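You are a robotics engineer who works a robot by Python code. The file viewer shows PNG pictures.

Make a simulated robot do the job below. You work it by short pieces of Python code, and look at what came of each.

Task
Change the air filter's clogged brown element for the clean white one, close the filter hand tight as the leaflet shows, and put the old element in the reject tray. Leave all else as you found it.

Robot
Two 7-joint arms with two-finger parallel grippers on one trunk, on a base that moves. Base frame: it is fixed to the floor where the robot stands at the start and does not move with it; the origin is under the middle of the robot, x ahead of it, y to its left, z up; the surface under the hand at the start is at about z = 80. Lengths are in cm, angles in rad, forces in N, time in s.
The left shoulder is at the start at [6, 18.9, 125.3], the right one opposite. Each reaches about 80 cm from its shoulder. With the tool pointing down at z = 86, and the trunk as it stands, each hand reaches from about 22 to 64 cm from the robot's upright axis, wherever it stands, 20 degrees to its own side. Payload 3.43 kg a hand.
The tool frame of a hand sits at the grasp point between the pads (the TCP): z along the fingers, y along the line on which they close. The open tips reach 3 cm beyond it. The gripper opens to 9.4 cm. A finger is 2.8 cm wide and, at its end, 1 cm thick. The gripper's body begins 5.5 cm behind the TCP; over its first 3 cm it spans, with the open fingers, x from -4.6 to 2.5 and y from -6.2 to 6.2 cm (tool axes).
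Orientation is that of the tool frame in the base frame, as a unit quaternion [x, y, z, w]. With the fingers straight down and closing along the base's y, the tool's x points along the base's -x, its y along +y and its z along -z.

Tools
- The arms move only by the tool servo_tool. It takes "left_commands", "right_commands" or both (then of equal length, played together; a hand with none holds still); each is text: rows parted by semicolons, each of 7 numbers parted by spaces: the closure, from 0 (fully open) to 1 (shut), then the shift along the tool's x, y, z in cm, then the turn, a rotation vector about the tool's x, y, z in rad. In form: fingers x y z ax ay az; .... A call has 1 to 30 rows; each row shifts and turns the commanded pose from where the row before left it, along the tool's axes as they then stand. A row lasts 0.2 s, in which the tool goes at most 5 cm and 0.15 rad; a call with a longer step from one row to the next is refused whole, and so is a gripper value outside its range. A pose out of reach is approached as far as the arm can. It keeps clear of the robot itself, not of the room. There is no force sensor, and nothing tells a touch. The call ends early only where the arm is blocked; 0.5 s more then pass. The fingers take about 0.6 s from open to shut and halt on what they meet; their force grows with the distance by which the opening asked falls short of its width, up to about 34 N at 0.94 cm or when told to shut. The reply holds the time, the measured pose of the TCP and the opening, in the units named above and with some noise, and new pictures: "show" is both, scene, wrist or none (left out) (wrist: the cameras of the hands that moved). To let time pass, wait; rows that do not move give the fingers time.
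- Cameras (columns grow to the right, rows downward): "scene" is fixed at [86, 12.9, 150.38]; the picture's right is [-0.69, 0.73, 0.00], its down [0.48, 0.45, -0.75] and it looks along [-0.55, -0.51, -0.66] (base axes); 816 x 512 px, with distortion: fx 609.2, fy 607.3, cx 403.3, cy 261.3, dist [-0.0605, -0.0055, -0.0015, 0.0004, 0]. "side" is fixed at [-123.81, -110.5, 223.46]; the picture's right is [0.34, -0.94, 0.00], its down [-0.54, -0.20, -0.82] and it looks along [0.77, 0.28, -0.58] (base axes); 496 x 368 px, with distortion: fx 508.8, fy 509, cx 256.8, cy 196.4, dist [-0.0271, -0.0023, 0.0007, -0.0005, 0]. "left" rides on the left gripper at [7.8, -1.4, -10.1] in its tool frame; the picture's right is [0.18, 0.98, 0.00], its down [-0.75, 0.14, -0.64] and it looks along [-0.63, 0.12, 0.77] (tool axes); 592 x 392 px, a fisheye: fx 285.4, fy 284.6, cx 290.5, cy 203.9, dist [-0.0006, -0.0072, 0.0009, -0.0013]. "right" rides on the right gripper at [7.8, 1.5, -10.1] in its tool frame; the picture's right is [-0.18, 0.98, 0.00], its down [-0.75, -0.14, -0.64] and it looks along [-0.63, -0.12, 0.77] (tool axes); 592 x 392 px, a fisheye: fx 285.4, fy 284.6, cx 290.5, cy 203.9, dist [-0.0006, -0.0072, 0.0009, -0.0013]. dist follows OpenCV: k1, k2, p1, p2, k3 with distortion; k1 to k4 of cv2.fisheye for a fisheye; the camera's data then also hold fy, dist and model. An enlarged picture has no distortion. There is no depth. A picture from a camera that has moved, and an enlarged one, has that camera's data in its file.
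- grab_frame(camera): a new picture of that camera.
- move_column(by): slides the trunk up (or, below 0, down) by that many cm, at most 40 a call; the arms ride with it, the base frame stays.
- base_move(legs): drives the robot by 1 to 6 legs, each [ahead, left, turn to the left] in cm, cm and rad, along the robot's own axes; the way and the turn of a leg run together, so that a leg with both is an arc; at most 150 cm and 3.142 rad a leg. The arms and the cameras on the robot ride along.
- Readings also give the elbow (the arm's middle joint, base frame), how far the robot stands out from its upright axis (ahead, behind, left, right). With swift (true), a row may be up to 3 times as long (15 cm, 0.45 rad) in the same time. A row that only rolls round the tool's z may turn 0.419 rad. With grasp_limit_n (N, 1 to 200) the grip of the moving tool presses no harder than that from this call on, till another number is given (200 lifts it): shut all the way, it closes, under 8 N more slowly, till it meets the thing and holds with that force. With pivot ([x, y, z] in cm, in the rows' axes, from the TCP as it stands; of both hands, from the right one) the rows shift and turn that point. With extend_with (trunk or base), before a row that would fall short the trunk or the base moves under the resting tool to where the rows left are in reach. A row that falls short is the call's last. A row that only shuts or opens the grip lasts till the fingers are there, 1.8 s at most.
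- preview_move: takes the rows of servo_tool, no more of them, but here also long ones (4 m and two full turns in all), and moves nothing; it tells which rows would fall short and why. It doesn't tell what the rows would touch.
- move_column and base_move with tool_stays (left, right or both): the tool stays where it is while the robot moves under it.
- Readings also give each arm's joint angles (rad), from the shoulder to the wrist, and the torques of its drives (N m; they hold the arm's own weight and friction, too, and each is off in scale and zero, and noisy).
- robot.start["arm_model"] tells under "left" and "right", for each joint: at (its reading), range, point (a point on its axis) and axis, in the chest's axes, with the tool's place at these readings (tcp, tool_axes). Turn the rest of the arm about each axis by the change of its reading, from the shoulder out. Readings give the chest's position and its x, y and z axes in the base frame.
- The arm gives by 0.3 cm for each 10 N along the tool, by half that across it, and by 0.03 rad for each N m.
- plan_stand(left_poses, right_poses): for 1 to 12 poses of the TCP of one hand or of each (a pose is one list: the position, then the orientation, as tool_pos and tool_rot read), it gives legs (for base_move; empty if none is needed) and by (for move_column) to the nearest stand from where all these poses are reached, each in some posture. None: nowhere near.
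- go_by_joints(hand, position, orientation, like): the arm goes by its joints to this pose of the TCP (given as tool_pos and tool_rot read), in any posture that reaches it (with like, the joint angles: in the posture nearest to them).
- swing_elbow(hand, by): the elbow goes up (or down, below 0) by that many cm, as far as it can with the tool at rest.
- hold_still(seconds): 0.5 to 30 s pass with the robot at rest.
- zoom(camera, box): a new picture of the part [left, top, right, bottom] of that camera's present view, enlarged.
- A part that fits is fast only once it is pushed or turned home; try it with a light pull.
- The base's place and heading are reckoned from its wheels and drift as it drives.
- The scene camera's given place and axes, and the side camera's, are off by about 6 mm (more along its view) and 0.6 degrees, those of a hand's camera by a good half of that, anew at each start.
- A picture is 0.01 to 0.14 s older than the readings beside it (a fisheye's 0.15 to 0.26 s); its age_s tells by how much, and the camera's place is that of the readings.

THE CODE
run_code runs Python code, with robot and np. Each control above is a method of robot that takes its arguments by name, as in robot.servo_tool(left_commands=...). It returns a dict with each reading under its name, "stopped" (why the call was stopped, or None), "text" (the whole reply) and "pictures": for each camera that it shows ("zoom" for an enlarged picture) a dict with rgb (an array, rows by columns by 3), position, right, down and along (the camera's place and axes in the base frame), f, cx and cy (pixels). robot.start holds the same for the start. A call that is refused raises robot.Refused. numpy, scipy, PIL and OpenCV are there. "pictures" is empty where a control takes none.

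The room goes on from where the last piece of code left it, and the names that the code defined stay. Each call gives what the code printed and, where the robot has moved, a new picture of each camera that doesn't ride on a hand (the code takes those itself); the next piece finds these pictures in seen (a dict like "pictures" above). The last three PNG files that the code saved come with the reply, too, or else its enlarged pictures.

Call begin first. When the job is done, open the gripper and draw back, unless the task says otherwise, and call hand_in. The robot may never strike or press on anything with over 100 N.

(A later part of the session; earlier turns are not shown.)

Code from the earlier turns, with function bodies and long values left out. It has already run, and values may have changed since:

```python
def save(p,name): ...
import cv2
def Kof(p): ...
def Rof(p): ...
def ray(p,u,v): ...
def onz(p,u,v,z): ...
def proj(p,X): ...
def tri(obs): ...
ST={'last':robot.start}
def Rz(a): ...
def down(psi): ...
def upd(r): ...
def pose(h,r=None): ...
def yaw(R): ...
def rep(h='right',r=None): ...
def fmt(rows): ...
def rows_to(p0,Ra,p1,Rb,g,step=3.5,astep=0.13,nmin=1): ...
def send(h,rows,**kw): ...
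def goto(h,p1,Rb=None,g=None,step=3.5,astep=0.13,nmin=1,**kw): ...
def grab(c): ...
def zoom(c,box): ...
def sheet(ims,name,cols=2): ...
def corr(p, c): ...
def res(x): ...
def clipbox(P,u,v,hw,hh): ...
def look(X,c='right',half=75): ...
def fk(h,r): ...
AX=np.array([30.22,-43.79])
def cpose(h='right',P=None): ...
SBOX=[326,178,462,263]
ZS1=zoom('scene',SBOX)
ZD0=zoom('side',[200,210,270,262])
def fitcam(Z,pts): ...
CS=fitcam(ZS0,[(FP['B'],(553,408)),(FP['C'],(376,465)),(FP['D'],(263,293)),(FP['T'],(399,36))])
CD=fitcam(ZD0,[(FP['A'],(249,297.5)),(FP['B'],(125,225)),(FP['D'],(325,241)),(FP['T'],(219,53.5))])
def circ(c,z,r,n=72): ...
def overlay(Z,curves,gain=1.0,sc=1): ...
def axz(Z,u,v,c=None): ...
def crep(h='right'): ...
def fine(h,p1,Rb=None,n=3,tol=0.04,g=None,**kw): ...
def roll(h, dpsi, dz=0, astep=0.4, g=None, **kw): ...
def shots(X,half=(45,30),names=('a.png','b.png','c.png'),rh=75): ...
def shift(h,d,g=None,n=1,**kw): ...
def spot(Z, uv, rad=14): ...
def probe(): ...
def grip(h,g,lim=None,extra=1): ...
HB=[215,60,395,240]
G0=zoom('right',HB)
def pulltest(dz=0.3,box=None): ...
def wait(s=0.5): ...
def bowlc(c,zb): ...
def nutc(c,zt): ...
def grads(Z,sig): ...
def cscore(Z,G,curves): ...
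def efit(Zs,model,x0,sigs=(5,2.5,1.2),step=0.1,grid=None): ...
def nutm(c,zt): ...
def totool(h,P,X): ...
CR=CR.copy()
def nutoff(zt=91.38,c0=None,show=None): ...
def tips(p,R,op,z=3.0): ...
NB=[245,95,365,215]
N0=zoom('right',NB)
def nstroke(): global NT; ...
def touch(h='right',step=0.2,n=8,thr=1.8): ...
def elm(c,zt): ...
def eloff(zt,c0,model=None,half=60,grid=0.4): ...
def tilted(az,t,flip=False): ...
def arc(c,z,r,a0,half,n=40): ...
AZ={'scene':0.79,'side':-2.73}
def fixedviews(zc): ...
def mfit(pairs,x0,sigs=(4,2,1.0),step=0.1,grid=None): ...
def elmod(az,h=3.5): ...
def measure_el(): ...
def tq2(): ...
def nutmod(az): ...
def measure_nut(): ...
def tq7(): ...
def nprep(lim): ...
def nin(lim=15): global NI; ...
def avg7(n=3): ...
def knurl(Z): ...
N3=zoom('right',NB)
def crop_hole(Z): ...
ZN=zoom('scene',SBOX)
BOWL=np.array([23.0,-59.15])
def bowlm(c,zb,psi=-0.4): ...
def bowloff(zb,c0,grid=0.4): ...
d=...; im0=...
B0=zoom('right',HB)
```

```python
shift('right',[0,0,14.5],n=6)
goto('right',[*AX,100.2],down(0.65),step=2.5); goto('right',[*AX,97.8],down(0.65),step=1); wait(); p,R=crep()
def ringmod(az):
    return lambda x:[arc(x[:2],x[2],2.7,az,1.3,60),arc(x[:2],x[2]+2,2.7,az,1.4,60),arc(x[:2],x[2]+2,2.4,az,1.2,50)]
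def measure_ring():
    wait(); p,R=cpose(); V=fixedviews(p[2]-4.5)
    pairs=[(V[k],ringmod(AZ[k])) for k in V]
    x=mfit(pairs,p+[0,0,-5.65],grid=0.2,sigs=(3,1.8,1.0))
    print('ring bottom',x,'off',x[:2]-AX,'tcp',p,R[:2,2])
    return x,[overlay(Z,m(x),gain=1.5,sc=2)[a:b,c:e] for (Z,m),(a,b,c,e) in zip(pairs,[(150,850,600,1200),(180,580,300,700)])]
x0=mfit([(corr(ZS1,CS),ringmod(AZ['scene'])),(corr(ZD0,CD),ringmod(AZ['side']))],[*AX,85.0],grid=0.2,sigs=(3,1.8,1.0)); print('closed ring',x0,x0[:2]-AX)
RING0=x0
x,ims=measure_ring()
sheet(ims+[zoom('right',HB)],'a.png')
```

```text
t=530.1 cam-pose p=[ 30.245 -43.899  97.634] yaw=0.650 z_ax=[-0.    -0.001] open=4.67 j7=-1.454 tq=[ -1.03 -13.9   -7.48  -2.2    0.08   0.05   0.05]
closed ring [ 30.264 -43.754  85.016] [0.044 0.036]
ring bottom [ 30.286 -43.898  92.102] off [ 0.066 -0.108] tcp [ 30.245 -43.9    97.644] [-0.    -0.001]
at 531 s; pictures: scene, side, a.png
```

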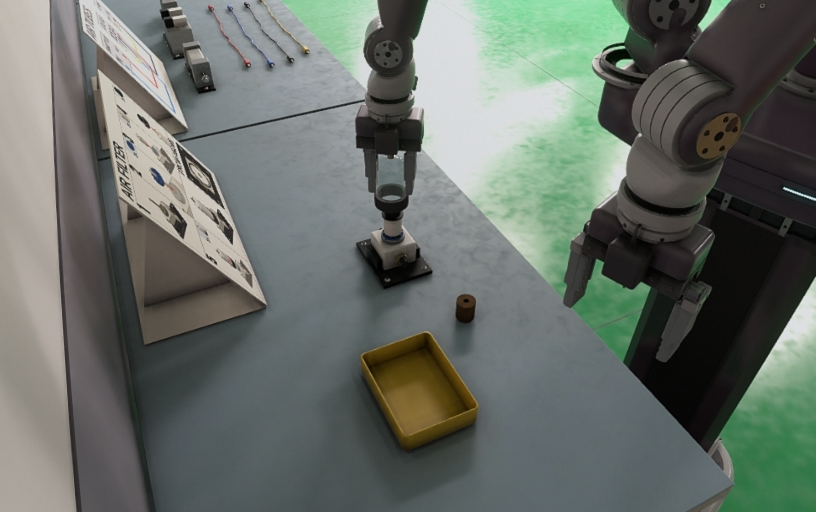

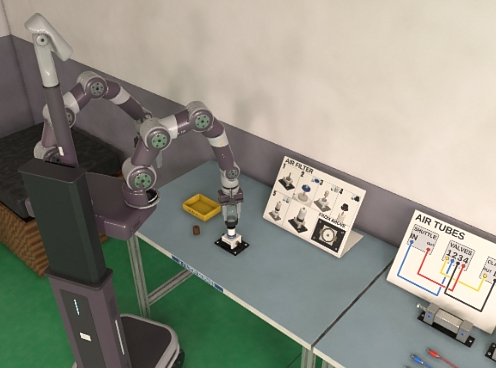

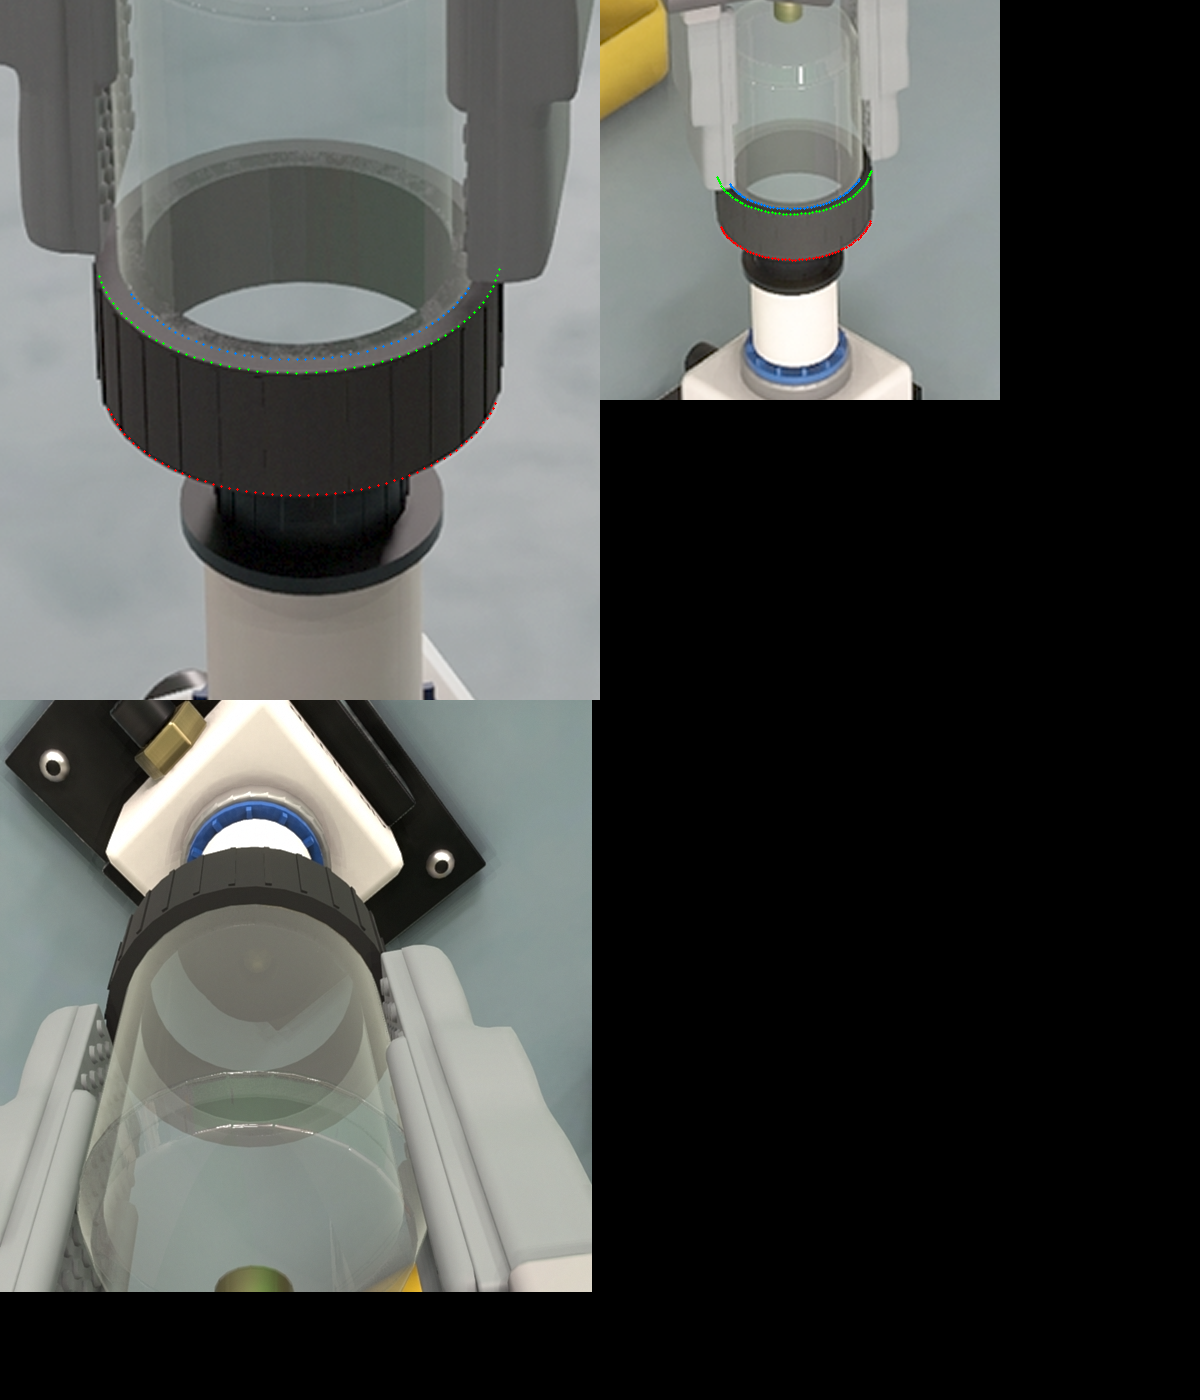

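```python
TG=np.array([30.25,-43.77])
def centre_ring(x,n=3,tol=0.05):
    ims=None
    for i in range(n):
        e=x[:2]-TG
        if np.linalg.norm(e)<tol: break
        shift('right',[-e[0]*0.7,-e[1]*0.7,0]); x,ims=measure_ring()
    return x
stop=False
for zt in (90.5,89.3,88.0,86.9,86.3):
    e=x[:2]-TG; dz=zt-x[2]; n=int(np.ceil(-dz/0.45))
    for k in range(n):
        shift('right',[-e[0]*0.8*(k==0),-e[1]*0.8*(k==0),dz/n])
        if tq2()>-11.8: stop=True; print('contact',tq2()); break
    x,ims=measure_ring(); crep()
    if stop: break
    if zt in(90.5,86.3): x=centre_ring(x)
sheet(ims+[zoom('right',HB)],'a.png')
```

```text
ring bottom [ 30.289 -43.773  90.534] off [0.069 0.017] tcp [ 30.184 -43.797  96.292] [0.001 0.001]
t=533.2 cam-pose p=[ 30.184 -43.797  96.292] yaw=0.649 z_ax=[0.001 0.001] open=4.67 j7=-1.452 tq=[ -0.79 -13.35  -7.55  -2.     0.1    0.08   0.05]
ring bottom [ 30.17  -43.772  89.315] off [-0.05   0.018] tcp [ 30.072 -43.775  94.895] [ 0.003 -0.002]
t=535.3 cam-pose p=[ 30.072 -43.775  94.895] yaw=0.649 z_ax=[ 0.003 -0.002] open=4.67 j7=-1.456 tq=[ -0.68 -13.58  -7.5   -2.15   0.13   0.07   0.01]
ring bottom [ 30.17  -43.731  88.075] off [-0.05   0.059] tcp [ 30.102 -43.893  93.841] [ 0.001 -0.002]
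t=537.5 cam-pose p=[ 30.102 -43.893  93.841] yaw=0.652 z_ax=[ 0.001 -0.002] open=4.67 j7=-1.456 tq=[ -0.85 -13.49  -7.48  -2.15   0.16   0.09   0.09]
ring bottom [ 30.322 -43.787  86.856] off [0.102 0.003] tcp [ 30.321 -43.849  92.481] [ 0.001 -0.001]
t=539.8 cam-pose p=[ 30.321 -43.849  92.481] yaw=0.651 z_ax=[ 0.001 -0.001] open=4.67 j7=-1.454 tq=[ -0.94 -14.45  -7.54  -1.96   0.07   0.07   0.08]
ring bottom [ 30.232 -43.811  86.294] off [ 0.012 -0.021] tcp [ 30.154 -43.868  91.968] [ 0.001 -0.001]
t=541.4 cam-pose p=[ 30.154 -43.868  91.968] yaw=0.650 z_ax=[ 0.001 -0.001] open=4.67 j7=-1.456 tq=[ -0.79 -13.9   -6.93  -1.58   0.09   0.11  -0.02]
at 541 s; pictures: scene, side, a.png
```

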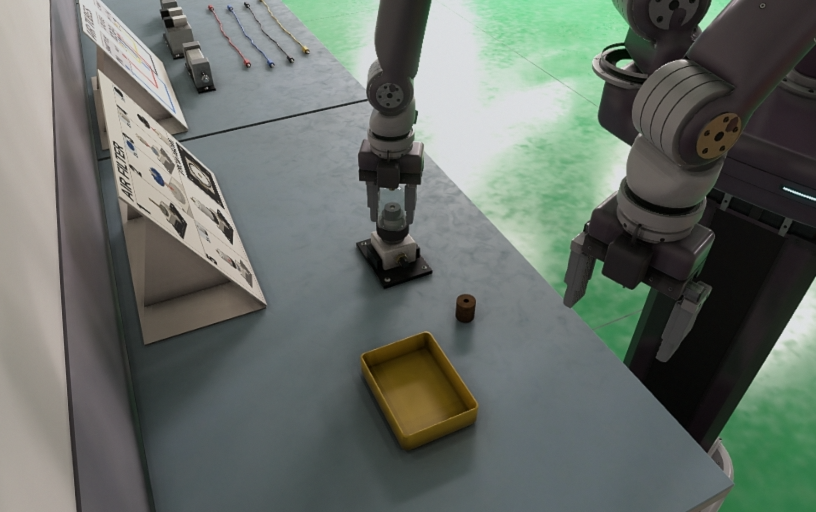

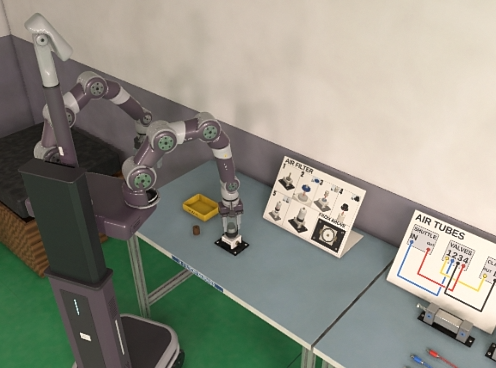

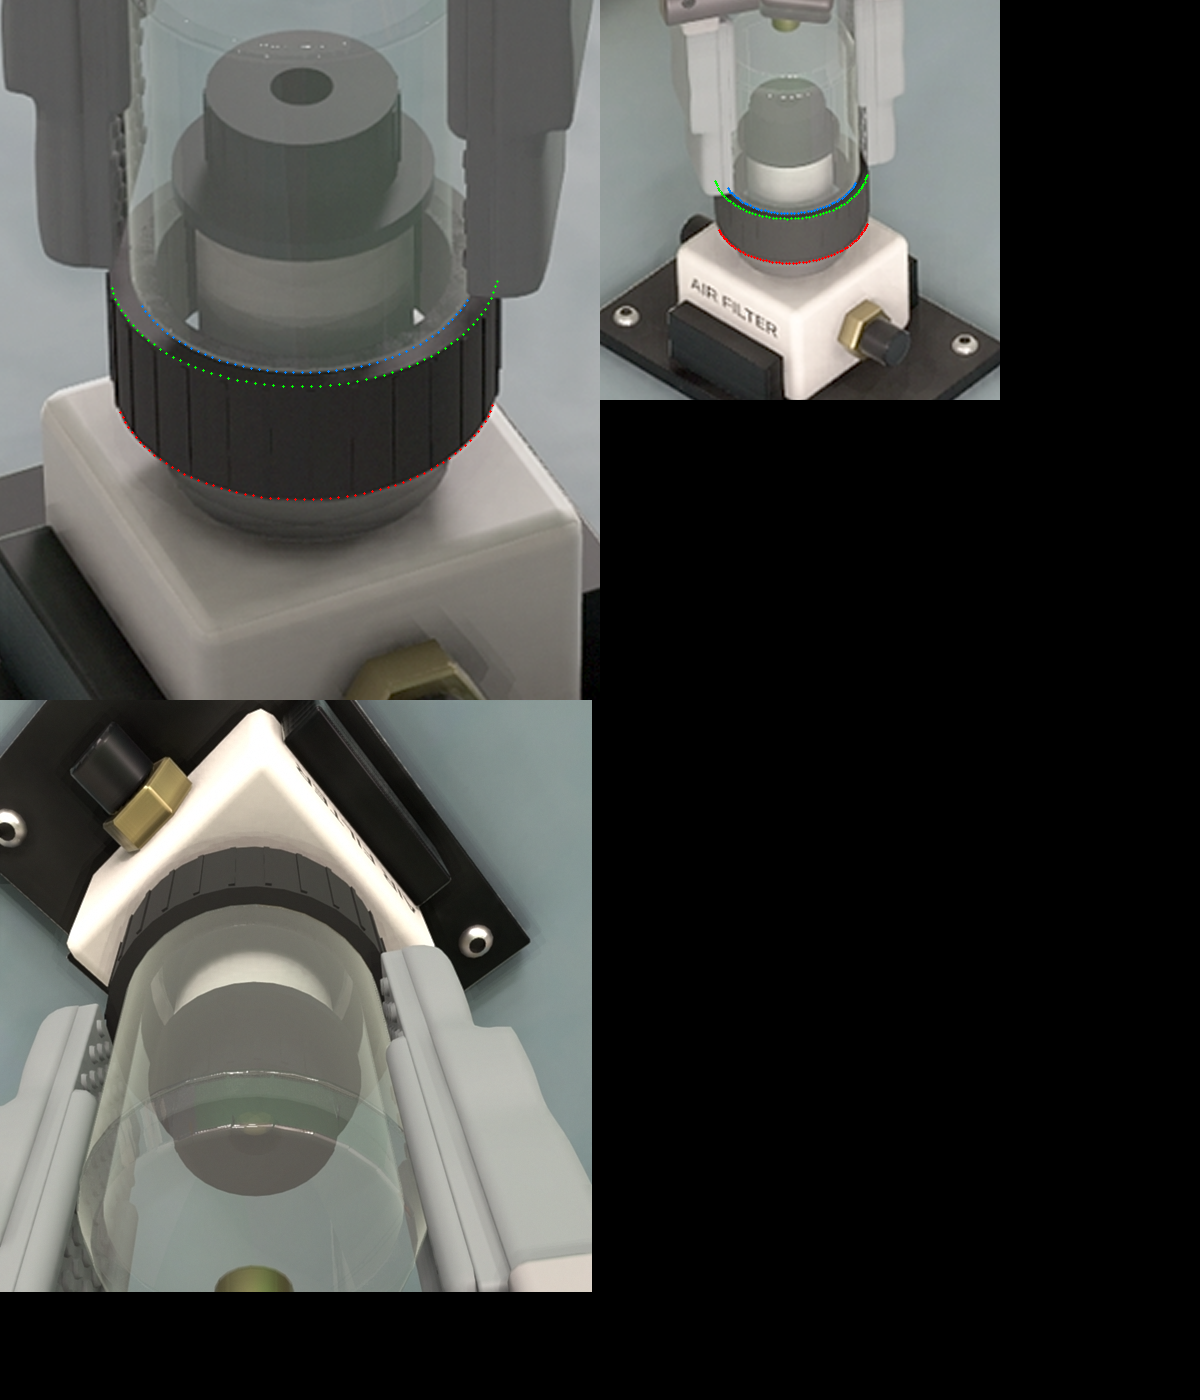

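```python
for i in range(7):
    shift('right',[0,0,-0.2]); crep()
    if tq2()>-12.0: print('contact'); break
x,ims=measure_ring()
sheet(ims+[zoom('right',HB)],'a.png')
```

```text
t=542.0 cam-pose p=[ 30.227 -43.903  91.704] yaw=0.651 z_ax=[-0.    -0.002] open=4.67 j7=-1.45 tq=[ -1.05 -14.33  -6.72  -1.81   0.2    0.     0.06]
t=542.8 cam-pose p=[ 30.185 -43.71   91.51 ] yaw=0.649 z_ax=[ 0. -0.] open=4.67 j7=-1.452 tq=[ -0.78 -14.53  -6.9   -1.66   0.11   0.06   0.07]
t=543.3 cam-pose p=[ 30.241 -43.844  91.384] yaw=0.648 z_ax=[ 0.001 -0.   ] open=4.67 j7=-1.457 tq=[ -0.46 -14.52  -6.46  -1.41   0.02  -0.03   0.06]
t=543.8 cam-pose p=[ 30.258 -43.887  91.32 ] yaw=0.649 z_ax=[ 0.001 -0.001] open=4.67 j7=-1.449 tq=[ -0.41 -14.    -6.65  -2.18   0.09  -0.38  -0.03]
t=544.2 cam-pose p=[ 30.252 -43.888  91.313] yaw=0.649 z_ax=[ 0.001 -0.001] open=4.67 j7=-1.454 tq=[  0.53 -12.11  -6.32  -1.74   0.01  -0.12   0.01]
t=544.8 cam-pose p=[ 30.261 -43.887  91.313] yaw=0.649 z_ax=[ 0.001 -0.001] open=4.67 j7=-1.454 tq=[  0.56 -11.48  -4.83  -1.73  -0.08  -0.42   0.13]
contact
ring bottom [ 30.276 -43.742  85.63 ] off [0.056 0.048] tcp [ 30.26  -43.885  91.312] [ 0.001 -0.001]
at 545 s; pictures: scene, side, a.png
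```

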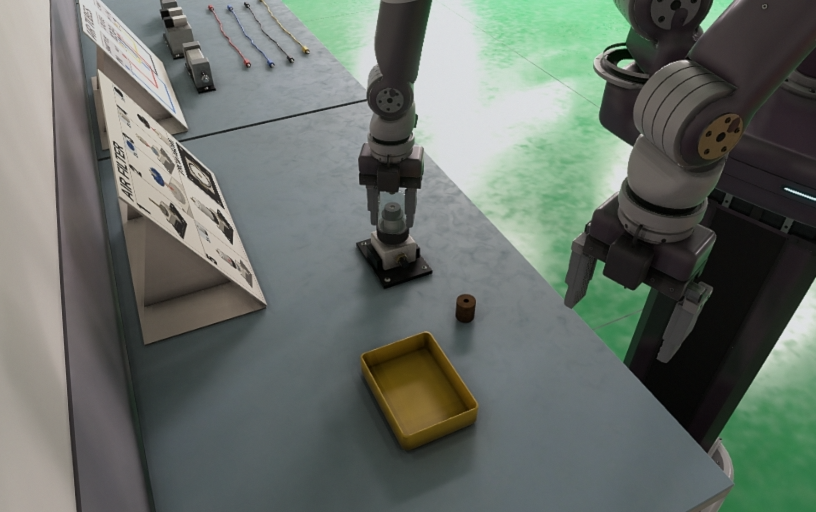

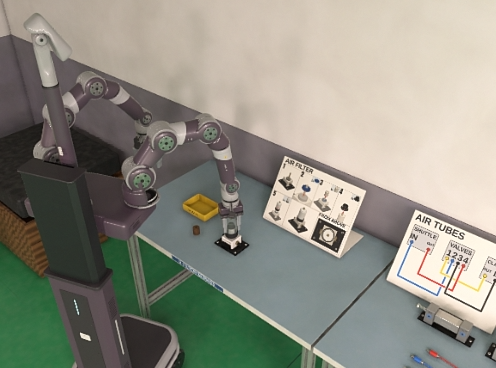

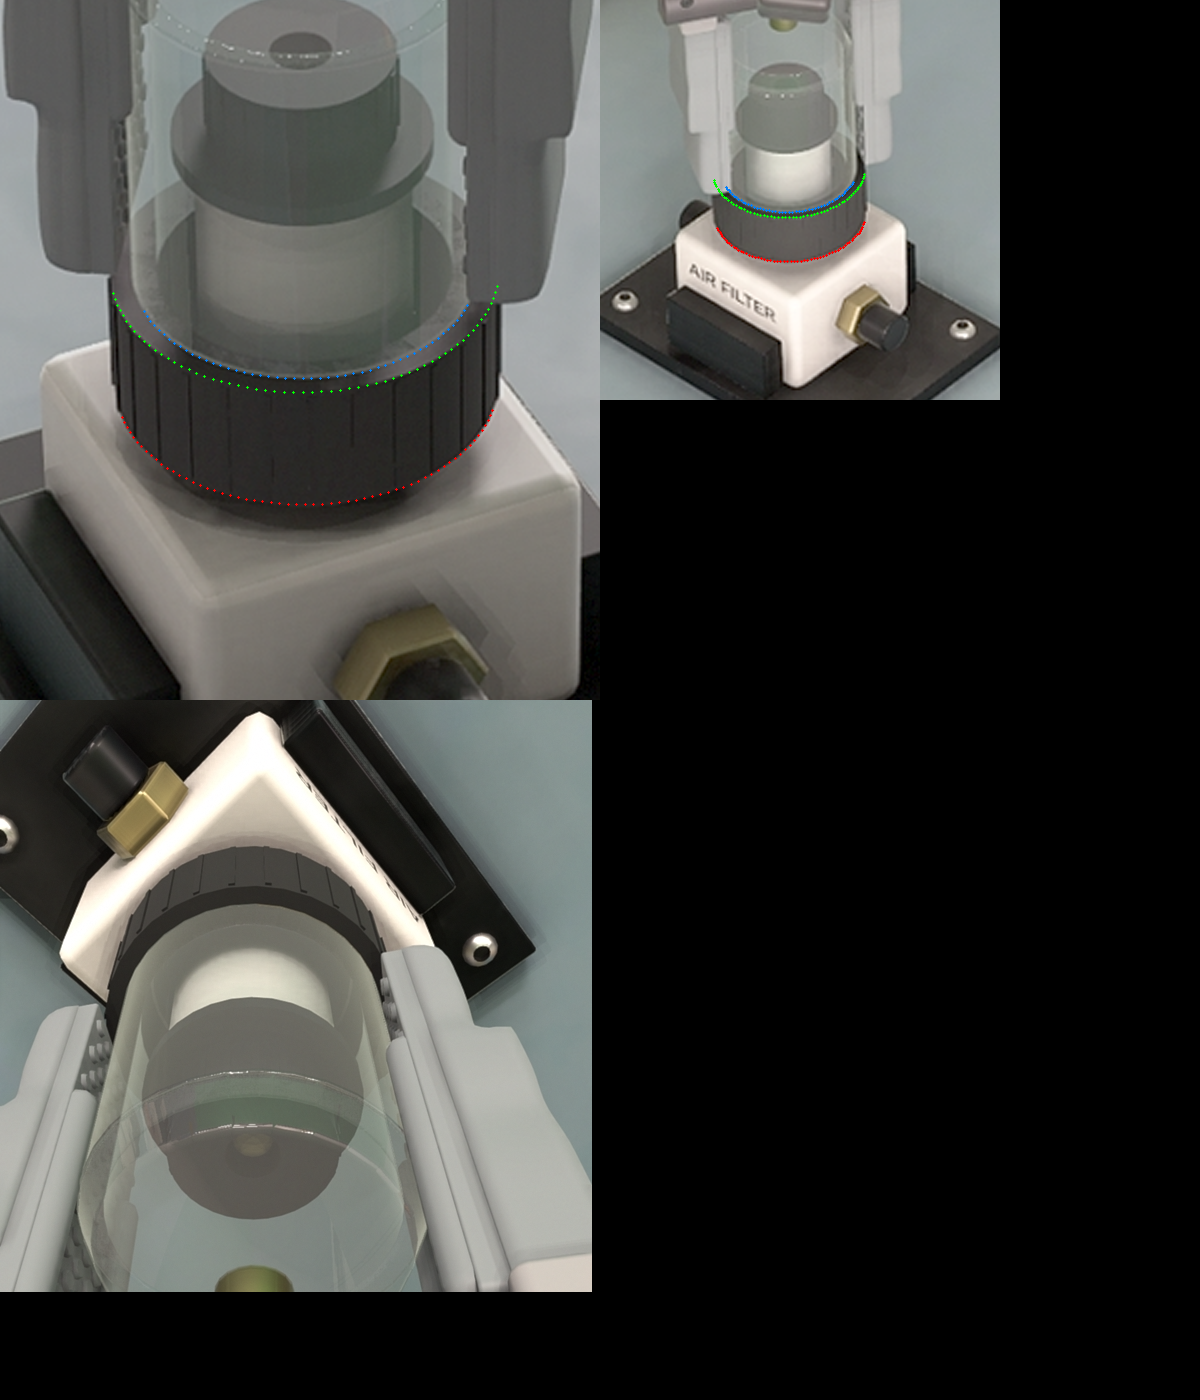

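```python
BI=0
for i in range(6):
    roll('right',-0.695,dz=-0.022); crep(); BI+=0.695
wait(); a=zoom('right',HB)
shift('right',[0,0,0.3]); crep(); shift('right',[0,0,0.2]); crep(); wait(); b=zoom('right',HB)
x,ims=measure_ring()
sheet([a,b]+ims,'a.png')
```

```text
t=546.7 cam-pose p=[ 30.12  -43.767  91.245] yaw=-0.040 z_ax=[ 0.    -0.001] open=4.67 j7=-0.756 tq=[-0.72 -9.95 -4.88 -1.55  0.13 -0.46  0.09]
t=548.1 cam-pose p=[ 30.152 -43.741  91.202] yaw=-0.738 z_ax=[-0.001  0.002] open=4.67 j7=-0.058 tq=[ -0.92 -11.16  -4.84  -1.93   0.31  -0.34   0.05]
t=549.4 cam-pose p=[ 30.104 -43.861  91.168] yaw=-1.433 z_ax=[-0.001  0.002] open=4.67 j7=0.627 tq=[  0.02 -10.64  -5.17  -2.09   0.11  -0.81   0.1 ]
t=550.7 cam-pose p=[ 30.207 -43.652  91.192] yaw=-2.126 z_ax=[-0.002  0.001] open=4.67 j7=1.319 tq=[  0.38 -10.44  -4.78  -1.9    0.1   -0.27   0.07]
t=552.1 cam-pose p=[ 30.199 -43.726  91.252] yaw=-2.824 z_ax=[-0.  0.] open=4.67 j7=2.009 tq=[ 1.51 -9.56 -4.19 -0.63 -0.07  0.05  0.15]
t=553.4 cam-pose p=[ 30.32  -43.85   91.099] yaw=2.768 z_ax=[0.    0.003] open=4.67 j7=2.705 tq=[ 0.28 -9.84 -4.25 -1.35 -0.05  0.08  0.08]
t=554.3 cam-pose p=[ 30.319 -43.855  91.102] yaw=2.768 z_ax=[-0.     0.003] open=4.67 j7=2.707 tq=[  0.42 -13.02  -5.27  -1.     0.07   0.13   0.04]
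t=554.8 cam-pose p=[ 30.32  -43.853  91.102] yaw=2.768 z_ax=[0.    0.003] open=4.67 j7=2.707 tq=[  1.03 -14.97  -6.21  -1.13  -0.12   0.3    0.14]
ring bottom [ 30.262 -43.749  85.493] off [0.042 0.041] tcp [ 30.321 -43.855  91.101] [0.    0.003]
at 556 s; pictures: scene, side, a.png
```

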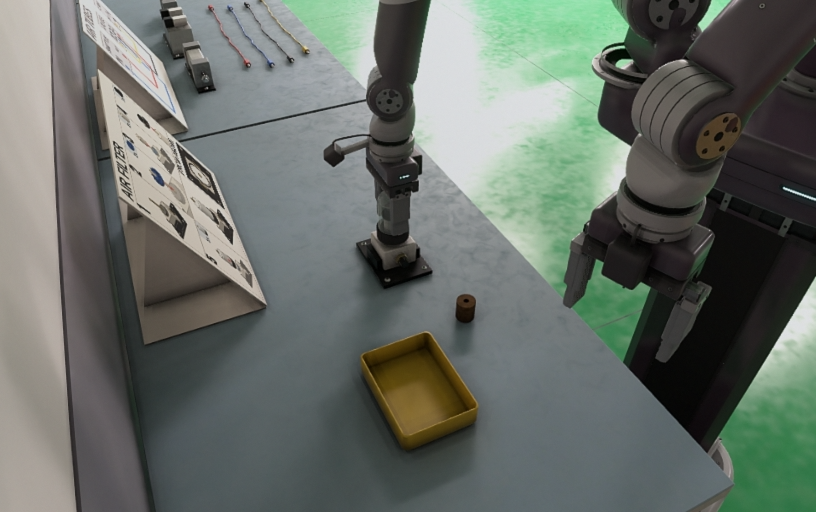

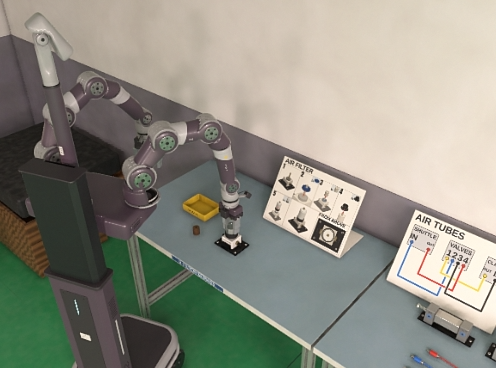

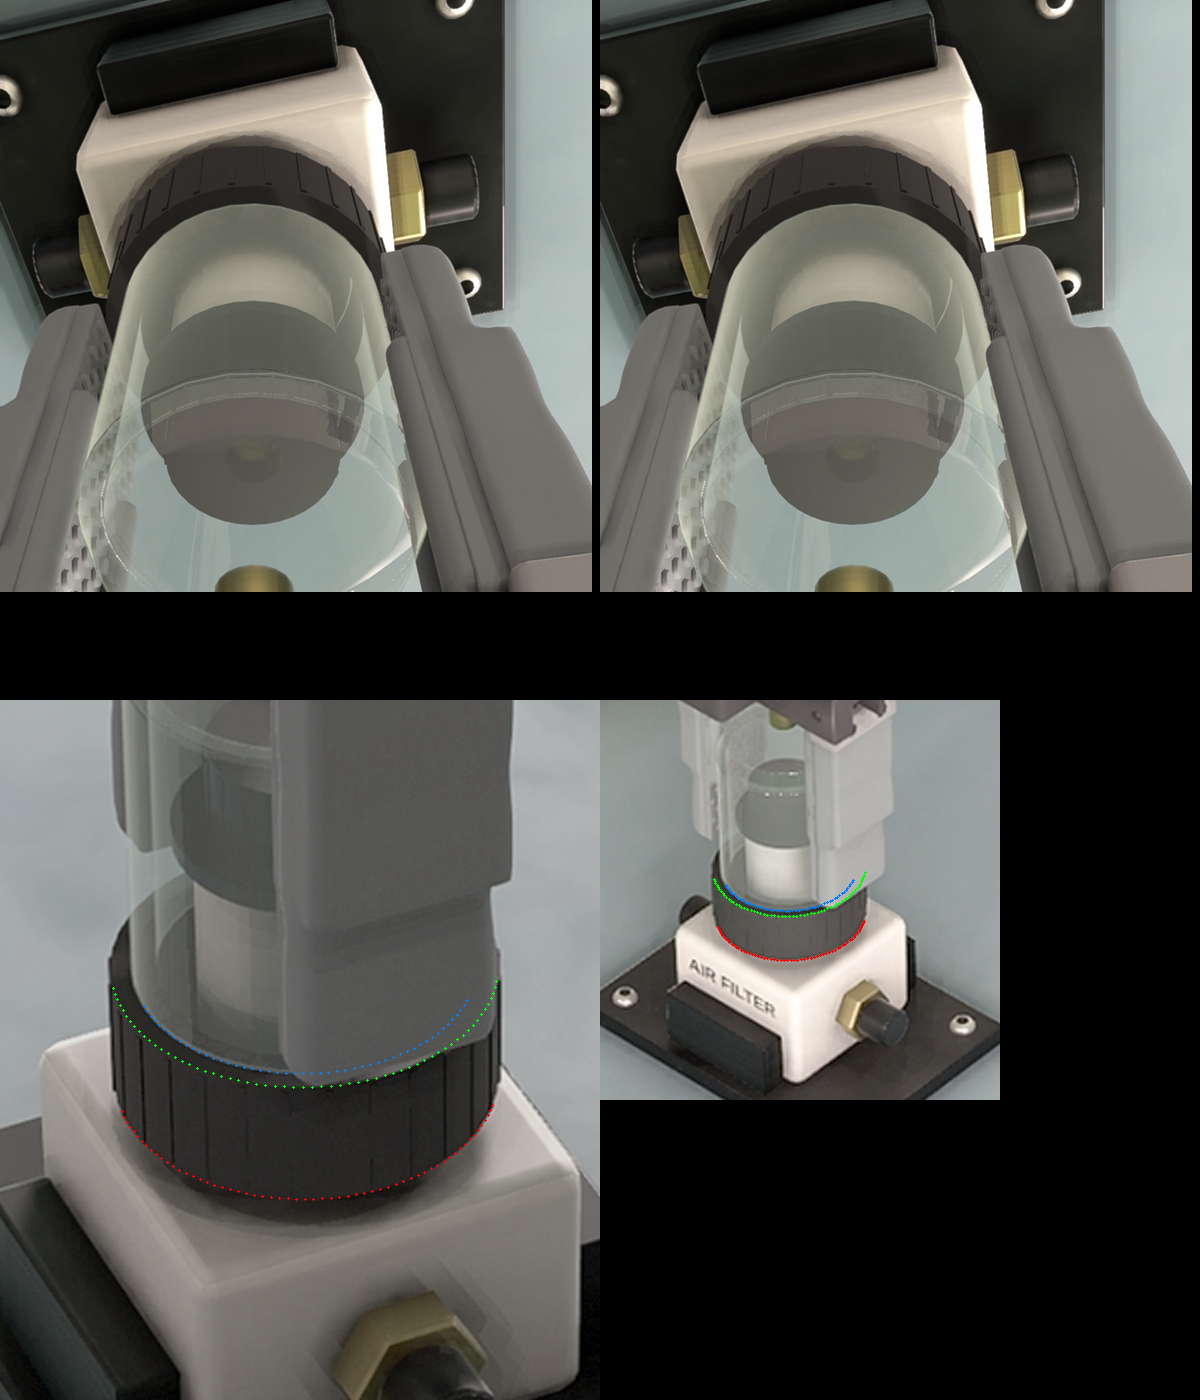

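```python
def bprep(back=5.54):
    grip('right',0.3); roll('right',back)
    zb=max(85.0,85.62-BI*0.2/6.283)
    d,im=bowloff(zb,AX,grid=0.3)
    p,_=cpose(); zz=(p[2]+pose('right')[0][2])/2
    shift('right',[d[0]*0.7,d[1]*0.7,0.7*(zb+5.65-zz)])
    grip('right',0.42); grip('right',1.0,lim=200,extra=1); crep()
def bin_():
    global BI
    bprep()
    for i in range(7):
        roll('right',-5.54/7,dz=-0.028); crep(); BI+=5.54/7
        if tq7()>0.3: print('torque'); break
    wait(); print('BI',BI); x,ims=measure_ring(); return zoom('right',HB)
shift('right',[0,0,-0.1])
ims=[bin_() for _ in range(2)]
sheet(ims,'a.png')
```

```text
bowl [ 30.406 -43.811] in tool [-0.02  -0.189  5.667] world off [0.162 0.1  ] p [ 30.27  -43.915  91.155] yaw 2.018 [-0.005  0.001]
t=562.9 cam-pose p=[ 30.2   -43.804  91.055] yaw=2.018 z_ax=[ 0.    -0.003] open=4.76 j7=-2.806 tq=[ -0.93 -14.13  -7.34  -2.62   0.1   -0.11   0.03]
t=564.7 cam-pose p=[ 30.261 -43.848  91.055] yaw=1.228 z_ax=[ 0.    -0.002] open=4.76 j7=-2.011 tq=[ -1.59 -12.92  -6.    -1.07   0.3    0.4    0.14]
t=566.2 cam-pose p=[ 30.156 -43.868  91.091] yaw=0.433 z_ax=[-0.004  0.001] open=4.76 j7=-1.22 tq=[ -1.79 -15.09  -7.79  -1.84   0.26  -0.12   0.14]
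t=567.8 cam-pose p=[ 30.159 -43.636  91.004] yaw=-0.357 z_ax=[-0.003  0.003] open=4.76 j7=-0.429 tq=[ -2.24 -15.82  -8.59  -3.47   0.39  -0.41   0.06]
t=569.3 cam-pose p=[ 30.182 -43.794  91.026] yaw=-1.149 z_ax=[-0.001  0.004] open=4.76 j7=0.342 tq=[ -0.7  -16.69  -9.15  -3.69   0.11  -0.5    0.14]
t=571.3 cam-pose p=[ 30.332 -43.716  91.006] yaw=-1.935 z_ax=[0.    0.003] open=4.76 j7=1.119 tq=[ -1.14 -17.15  -8.6   -2.65   0.14  -0.2    0.01]
t=573.0 cam-pose p=[ 30.169 -43.808  90.94 ] yaw=-2.729 z_ax=[0.003 0.003] open=4.76 j7=1.915 tq=[ -0.56 -18.57  -9.15  -2.95   0.1   -0.41   0.16]
t=574.6 cam-pose p=[ 30.378 -43.823  90.937] yaw=2.762 z_ax=[ 0.002 -0.002] open=4.76 j7=2.719 tq=[ -0.76 -17.31  -9.54  -3.28   0.07  -0.22   0.14]
BI 9.710000000000003
ring bottom [ 30.266 -43.749  85.312] off [0.046 0.041] tcp [ 30.388 -43.823  90.937] [ 0.002 -0.002]
bowl [ 30.283 -43.79 ] in tool [0.159 0.009 5.758] world off [ 0.061 -0.147] p [ 30.231 -43.655  91.069] yaw 2.019 [-0.001  0.002]
t=583.4 cam-pose p=[ 30.329 -43.848  91.006] yaw=2.022 z_ax=[-0.002  0.   ] open=4.69 j7=-2.815 tq=[ -0.57 -14.08  -6.76  -2.12   0.15  -0.03   0.07]
t=585.0 cam-pose p=[ 30.156 -44.     90.917] yaw=1.230 z_ax=[-0.001  0.002] open=4.69 j7=-2.026 tq=[ -1.86 -14.7   -7.72  -2.37   0.34  -0.36   0.08]
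t=586.5 cam-pose p=[ 30.133 -43.779  91.007] yaw=0.436 z_ax=[0.    0.002] open=4.69 j7=-1.241 tq=[ -2.   -16.44  -8.67  -3.36   0.23  -0.55   0.06]
t=588.0 cam-pose p=[ 30.17  -43.754  90.921] yaw=-0.353 z_ax=[0. 0.] open=4.69 j7=-0.456 tq=[ -0.44 -15.57  -8.25  -3.18   0.18  -0.45   0.09]
t=589.6 cam-pose p=[ 30.146 -43.772  90.842] yaw=-1.151 z_ax=[ 0. -0.] open=4.69 j7=0.347 tq=[ -0.39 -18.    -9.71  -4.63   0.04  -0.89   0.1 ]
t=591.1 cam-pose p=[ 30.225 -43.693  90.948] yaw=-1.937 z_ax=[-0.001  0.001] open=4.69 j7=1.133 tq=[  0.76 -17.33  -8.8   -3.59   0.12  -0.69  -0.01]
t=592.7 cam-pose p=[ 30.281 -43.811  90.94 ] yaw=-2.732 z_ax=[-0.001 -0.002] open=4.71 j7=1.934 tq=[  0.98 -16.69  -9.02  -3.73   0.04  -0.5    0.09]
t=594.2 cam-pose p=[ 30.305 -43.905  90.851] yaw=2.755 z_ax=[0. 0.] open=4.71 j7=2.735 tq=[ -0.53 -16.62  -8.29  -2.63   0.07  -0.23   0.05]
BI 15.250000000000005
ring bottom [ 30.273 -43.729  85.134] off [0.053 0.061] tcp [ 30.308 -43.907  90.851] [-0. -0.]
at 595 s; pictures: scene, side, a.png
```

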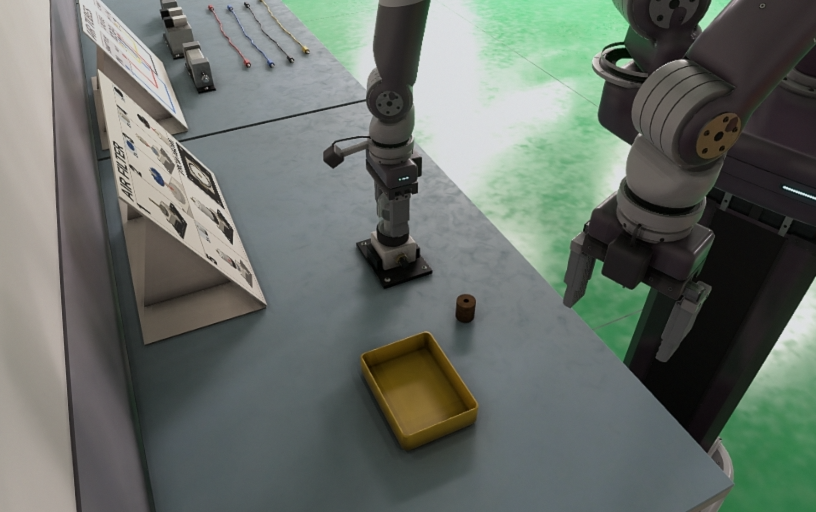

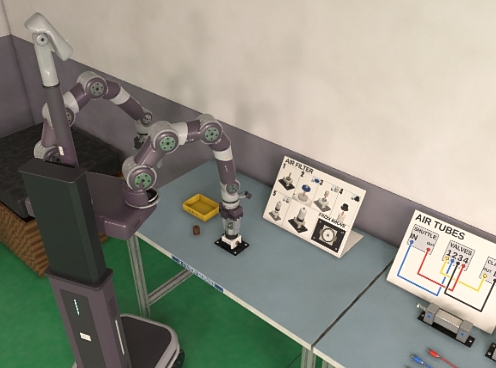

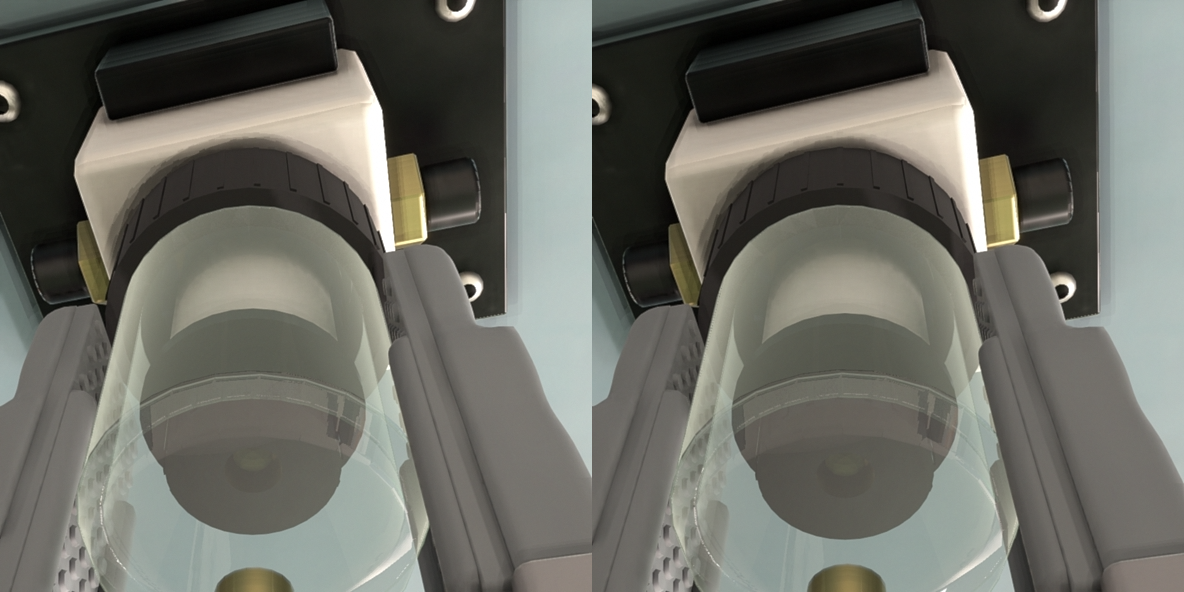

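```python
bprep()
for i in range(4):
    roll('right',-0.7,dz=-0.04); crep(); BI+=0.7
    if tq7()>0.3: break
wait(); RB=[260,90,350,140]; ims=[zoom('right',RB)]
for i in range(22):
    roll('right',-0.08); BI+=0.08; t=avg7(3); r=ST['last']
    print(round(BI,2),'tq7',round(t,3),'yaw',round(yaw(cpose()[1]),3),r['right_opening'],r['right_joint angles'][6],r['right_joint torques'][1])
    if t>0.56 or r['right_joint angles'][6]>2.8: break
ims.append(zoom('right',RB))
x,im2=measure_ring()
sheet([np.clip(255*(z['rgb']/255.)**0.55,0,255).astype(np.uint8) for z in ims]+im2,'a.png')
```

```text
bowl [ 30.349 -43.81 ] in tool [ 0.009 -0.031  5.758] world off [0.032 0.006] p [ 30.306 -43.828  90.893] yaw 2.017 [0.002 0.002]
t=602.0 cam-pose p=[ 30.167 -43.851  90.999] yaw=2.014 z_ax=[0.001 0.005] open=4.72 j7=-2.836 tq=[ -0.98 -14.25  -6.97  -1.85   0.12  -0.04   0.08]
t=603.4 cam-pose p=[ 30.088 -43.804  90.821] yaw=1.318 z_ax=[0.004 0.004] open=4.72 j7=-2.145 tq=[ -0.9  -14.77  -7.94  -2.38   0.13  -0.33   0.06]
t=604.8 cam-pose p=[ 30.144 -43.799  90.976] yaw=0.612 z_ax=[0.003 0.   ] open=4.72 j7=-1.426 tq=[ -1.73 -14.16  -7.36  -2.76   0.35  -0.59   0.13]
t=606.1 cam-pose p=[ 30.047 -43.774  90.805] yaw=-0.086 z_ax=[ 0.002 -0.004] open=4.72 j7=-0.709 tq=[ -1.82 -13.83  -7.18  -2.93   0.2   -0.5    0.16]
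t=607.4 cam-pose p=[ 30.136 -43.702  90.76 ] yaw=-0.788 z_ax=[-0.002 -0.004] open=4.72 j7=0.005 tq=[ -0.95 -13.52  -7.07  -3.55   0.26  -1.1    0.09]
18.13 tq7 -0.03 yaw -0.866 4.72 0.082 -15.22
18.21 tq7 0.157 yaw -0.947 4.72 0.162 -14.47
18.29 tq7 0.067 yaw -1.025 4.72 0.243 -14.68
18.37 tq7 0.067 yaw -1.108 4.72 0.326 -15.17
18.45 tq7 0.037 yaw -1.185 4.72 0.407 -14.83
18.53 tq7 0.167 yaw -1.261 4.72 0.482 -14.84
18.61 tq7 0.267 yaw -1.338 4.72 0.557 -15.52
18.69 tq7 0.3 yaw -1.419 4.72 0.637 -15.09
18.77 tq7 0.37 yaw -1.493 4.72 0.709 -14.36
18.85 tq7 0.483 yaw -1.571 4.72 0.784 -15.01
18.93 tq7 1.02 yaw -1.634 4.75 0.826 -14.73
ring bottom [ 30.27  -43.742  85.026] off [0.05  0.048] tcp [ 30.201 -43.794  90.917] [0.001 0.003]
at 625 s; pictures: scene, side, a.png
```

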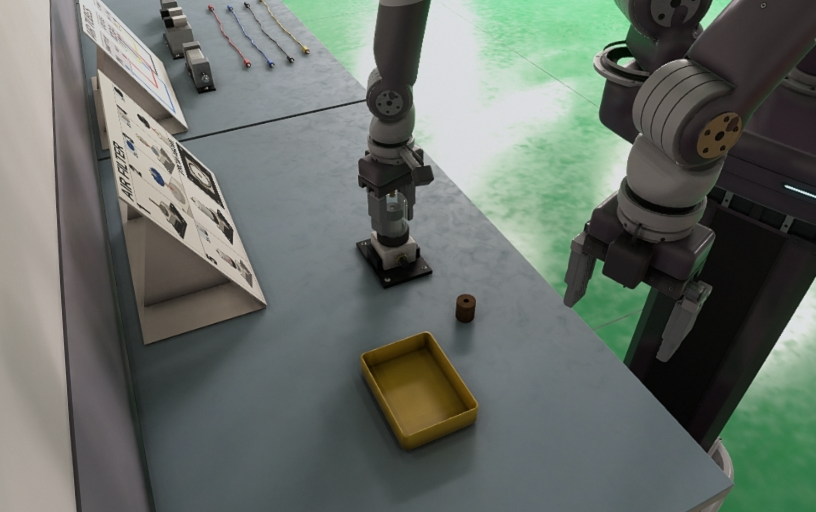

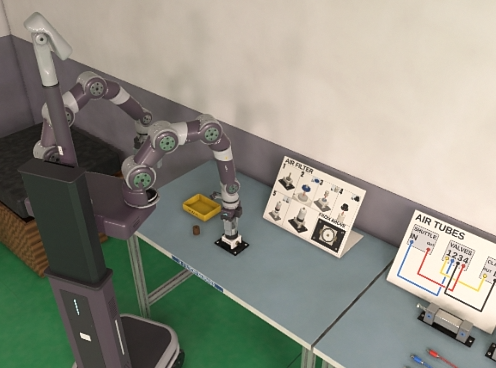

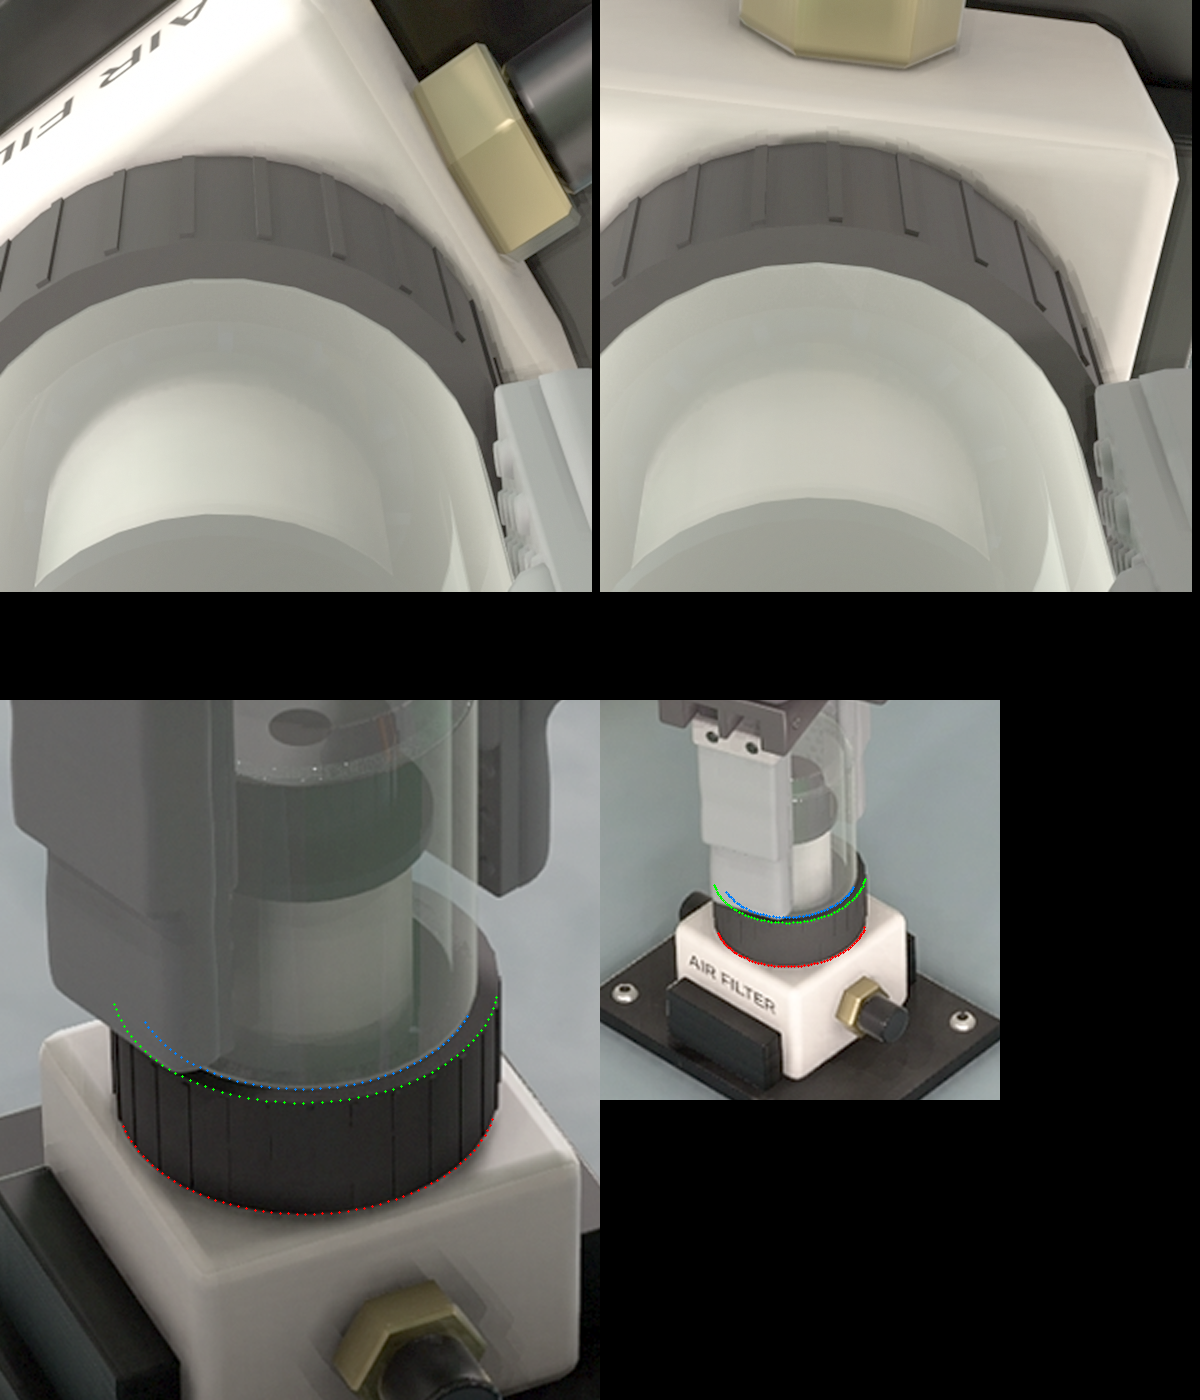

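```python
grip('right',0.2,extra=2); wait(); shift('right',[0,0,11],n=5); crep()
OLD=np.array([32.0,-26.25])
goto('right',[*OLD,101],down(-0.4),g=0.4); goto('right',[*OLD,88],down(-0.4),step=2.5)
d,im0=eloff(83.5,OLD,grid=0.6)
shift('right',[d[0],d[1],84.45-cpose()[0][2]],n=3)
d,im=eloff(83.5,cpose()[0][:2])
ZF=zoom('scene',SBOX)
sheet([im0,im,ZF,ZS1],'a.png')
```

```text
t=628.4 cam-pose p=[ 30.259 -43.832 101.74 ] yaw=-1.660 z_ax=[-0.002  0.002] open=7.54 j7=0.857 tq=[ -0.53 -12.42  -7.7   -2.91   0.13   0.15   0.05]
obj [ 31.931 -26.053] in tool [-0.082 -0.219  4.469] world off [-0.01  -0.234] p [ 31.95  -25.826  87.97 ] yaw -0.402 [-0.002  0.002]
obj [ 31.898 -26.176] in tool [-0.015  0.171  0.963] world off [0.08  0.152] p [ 31.819 -26.328  84.463] yaw -0.4 [-0.001  0.   ]
at 635 s; pictures: scene, side, a.png
```

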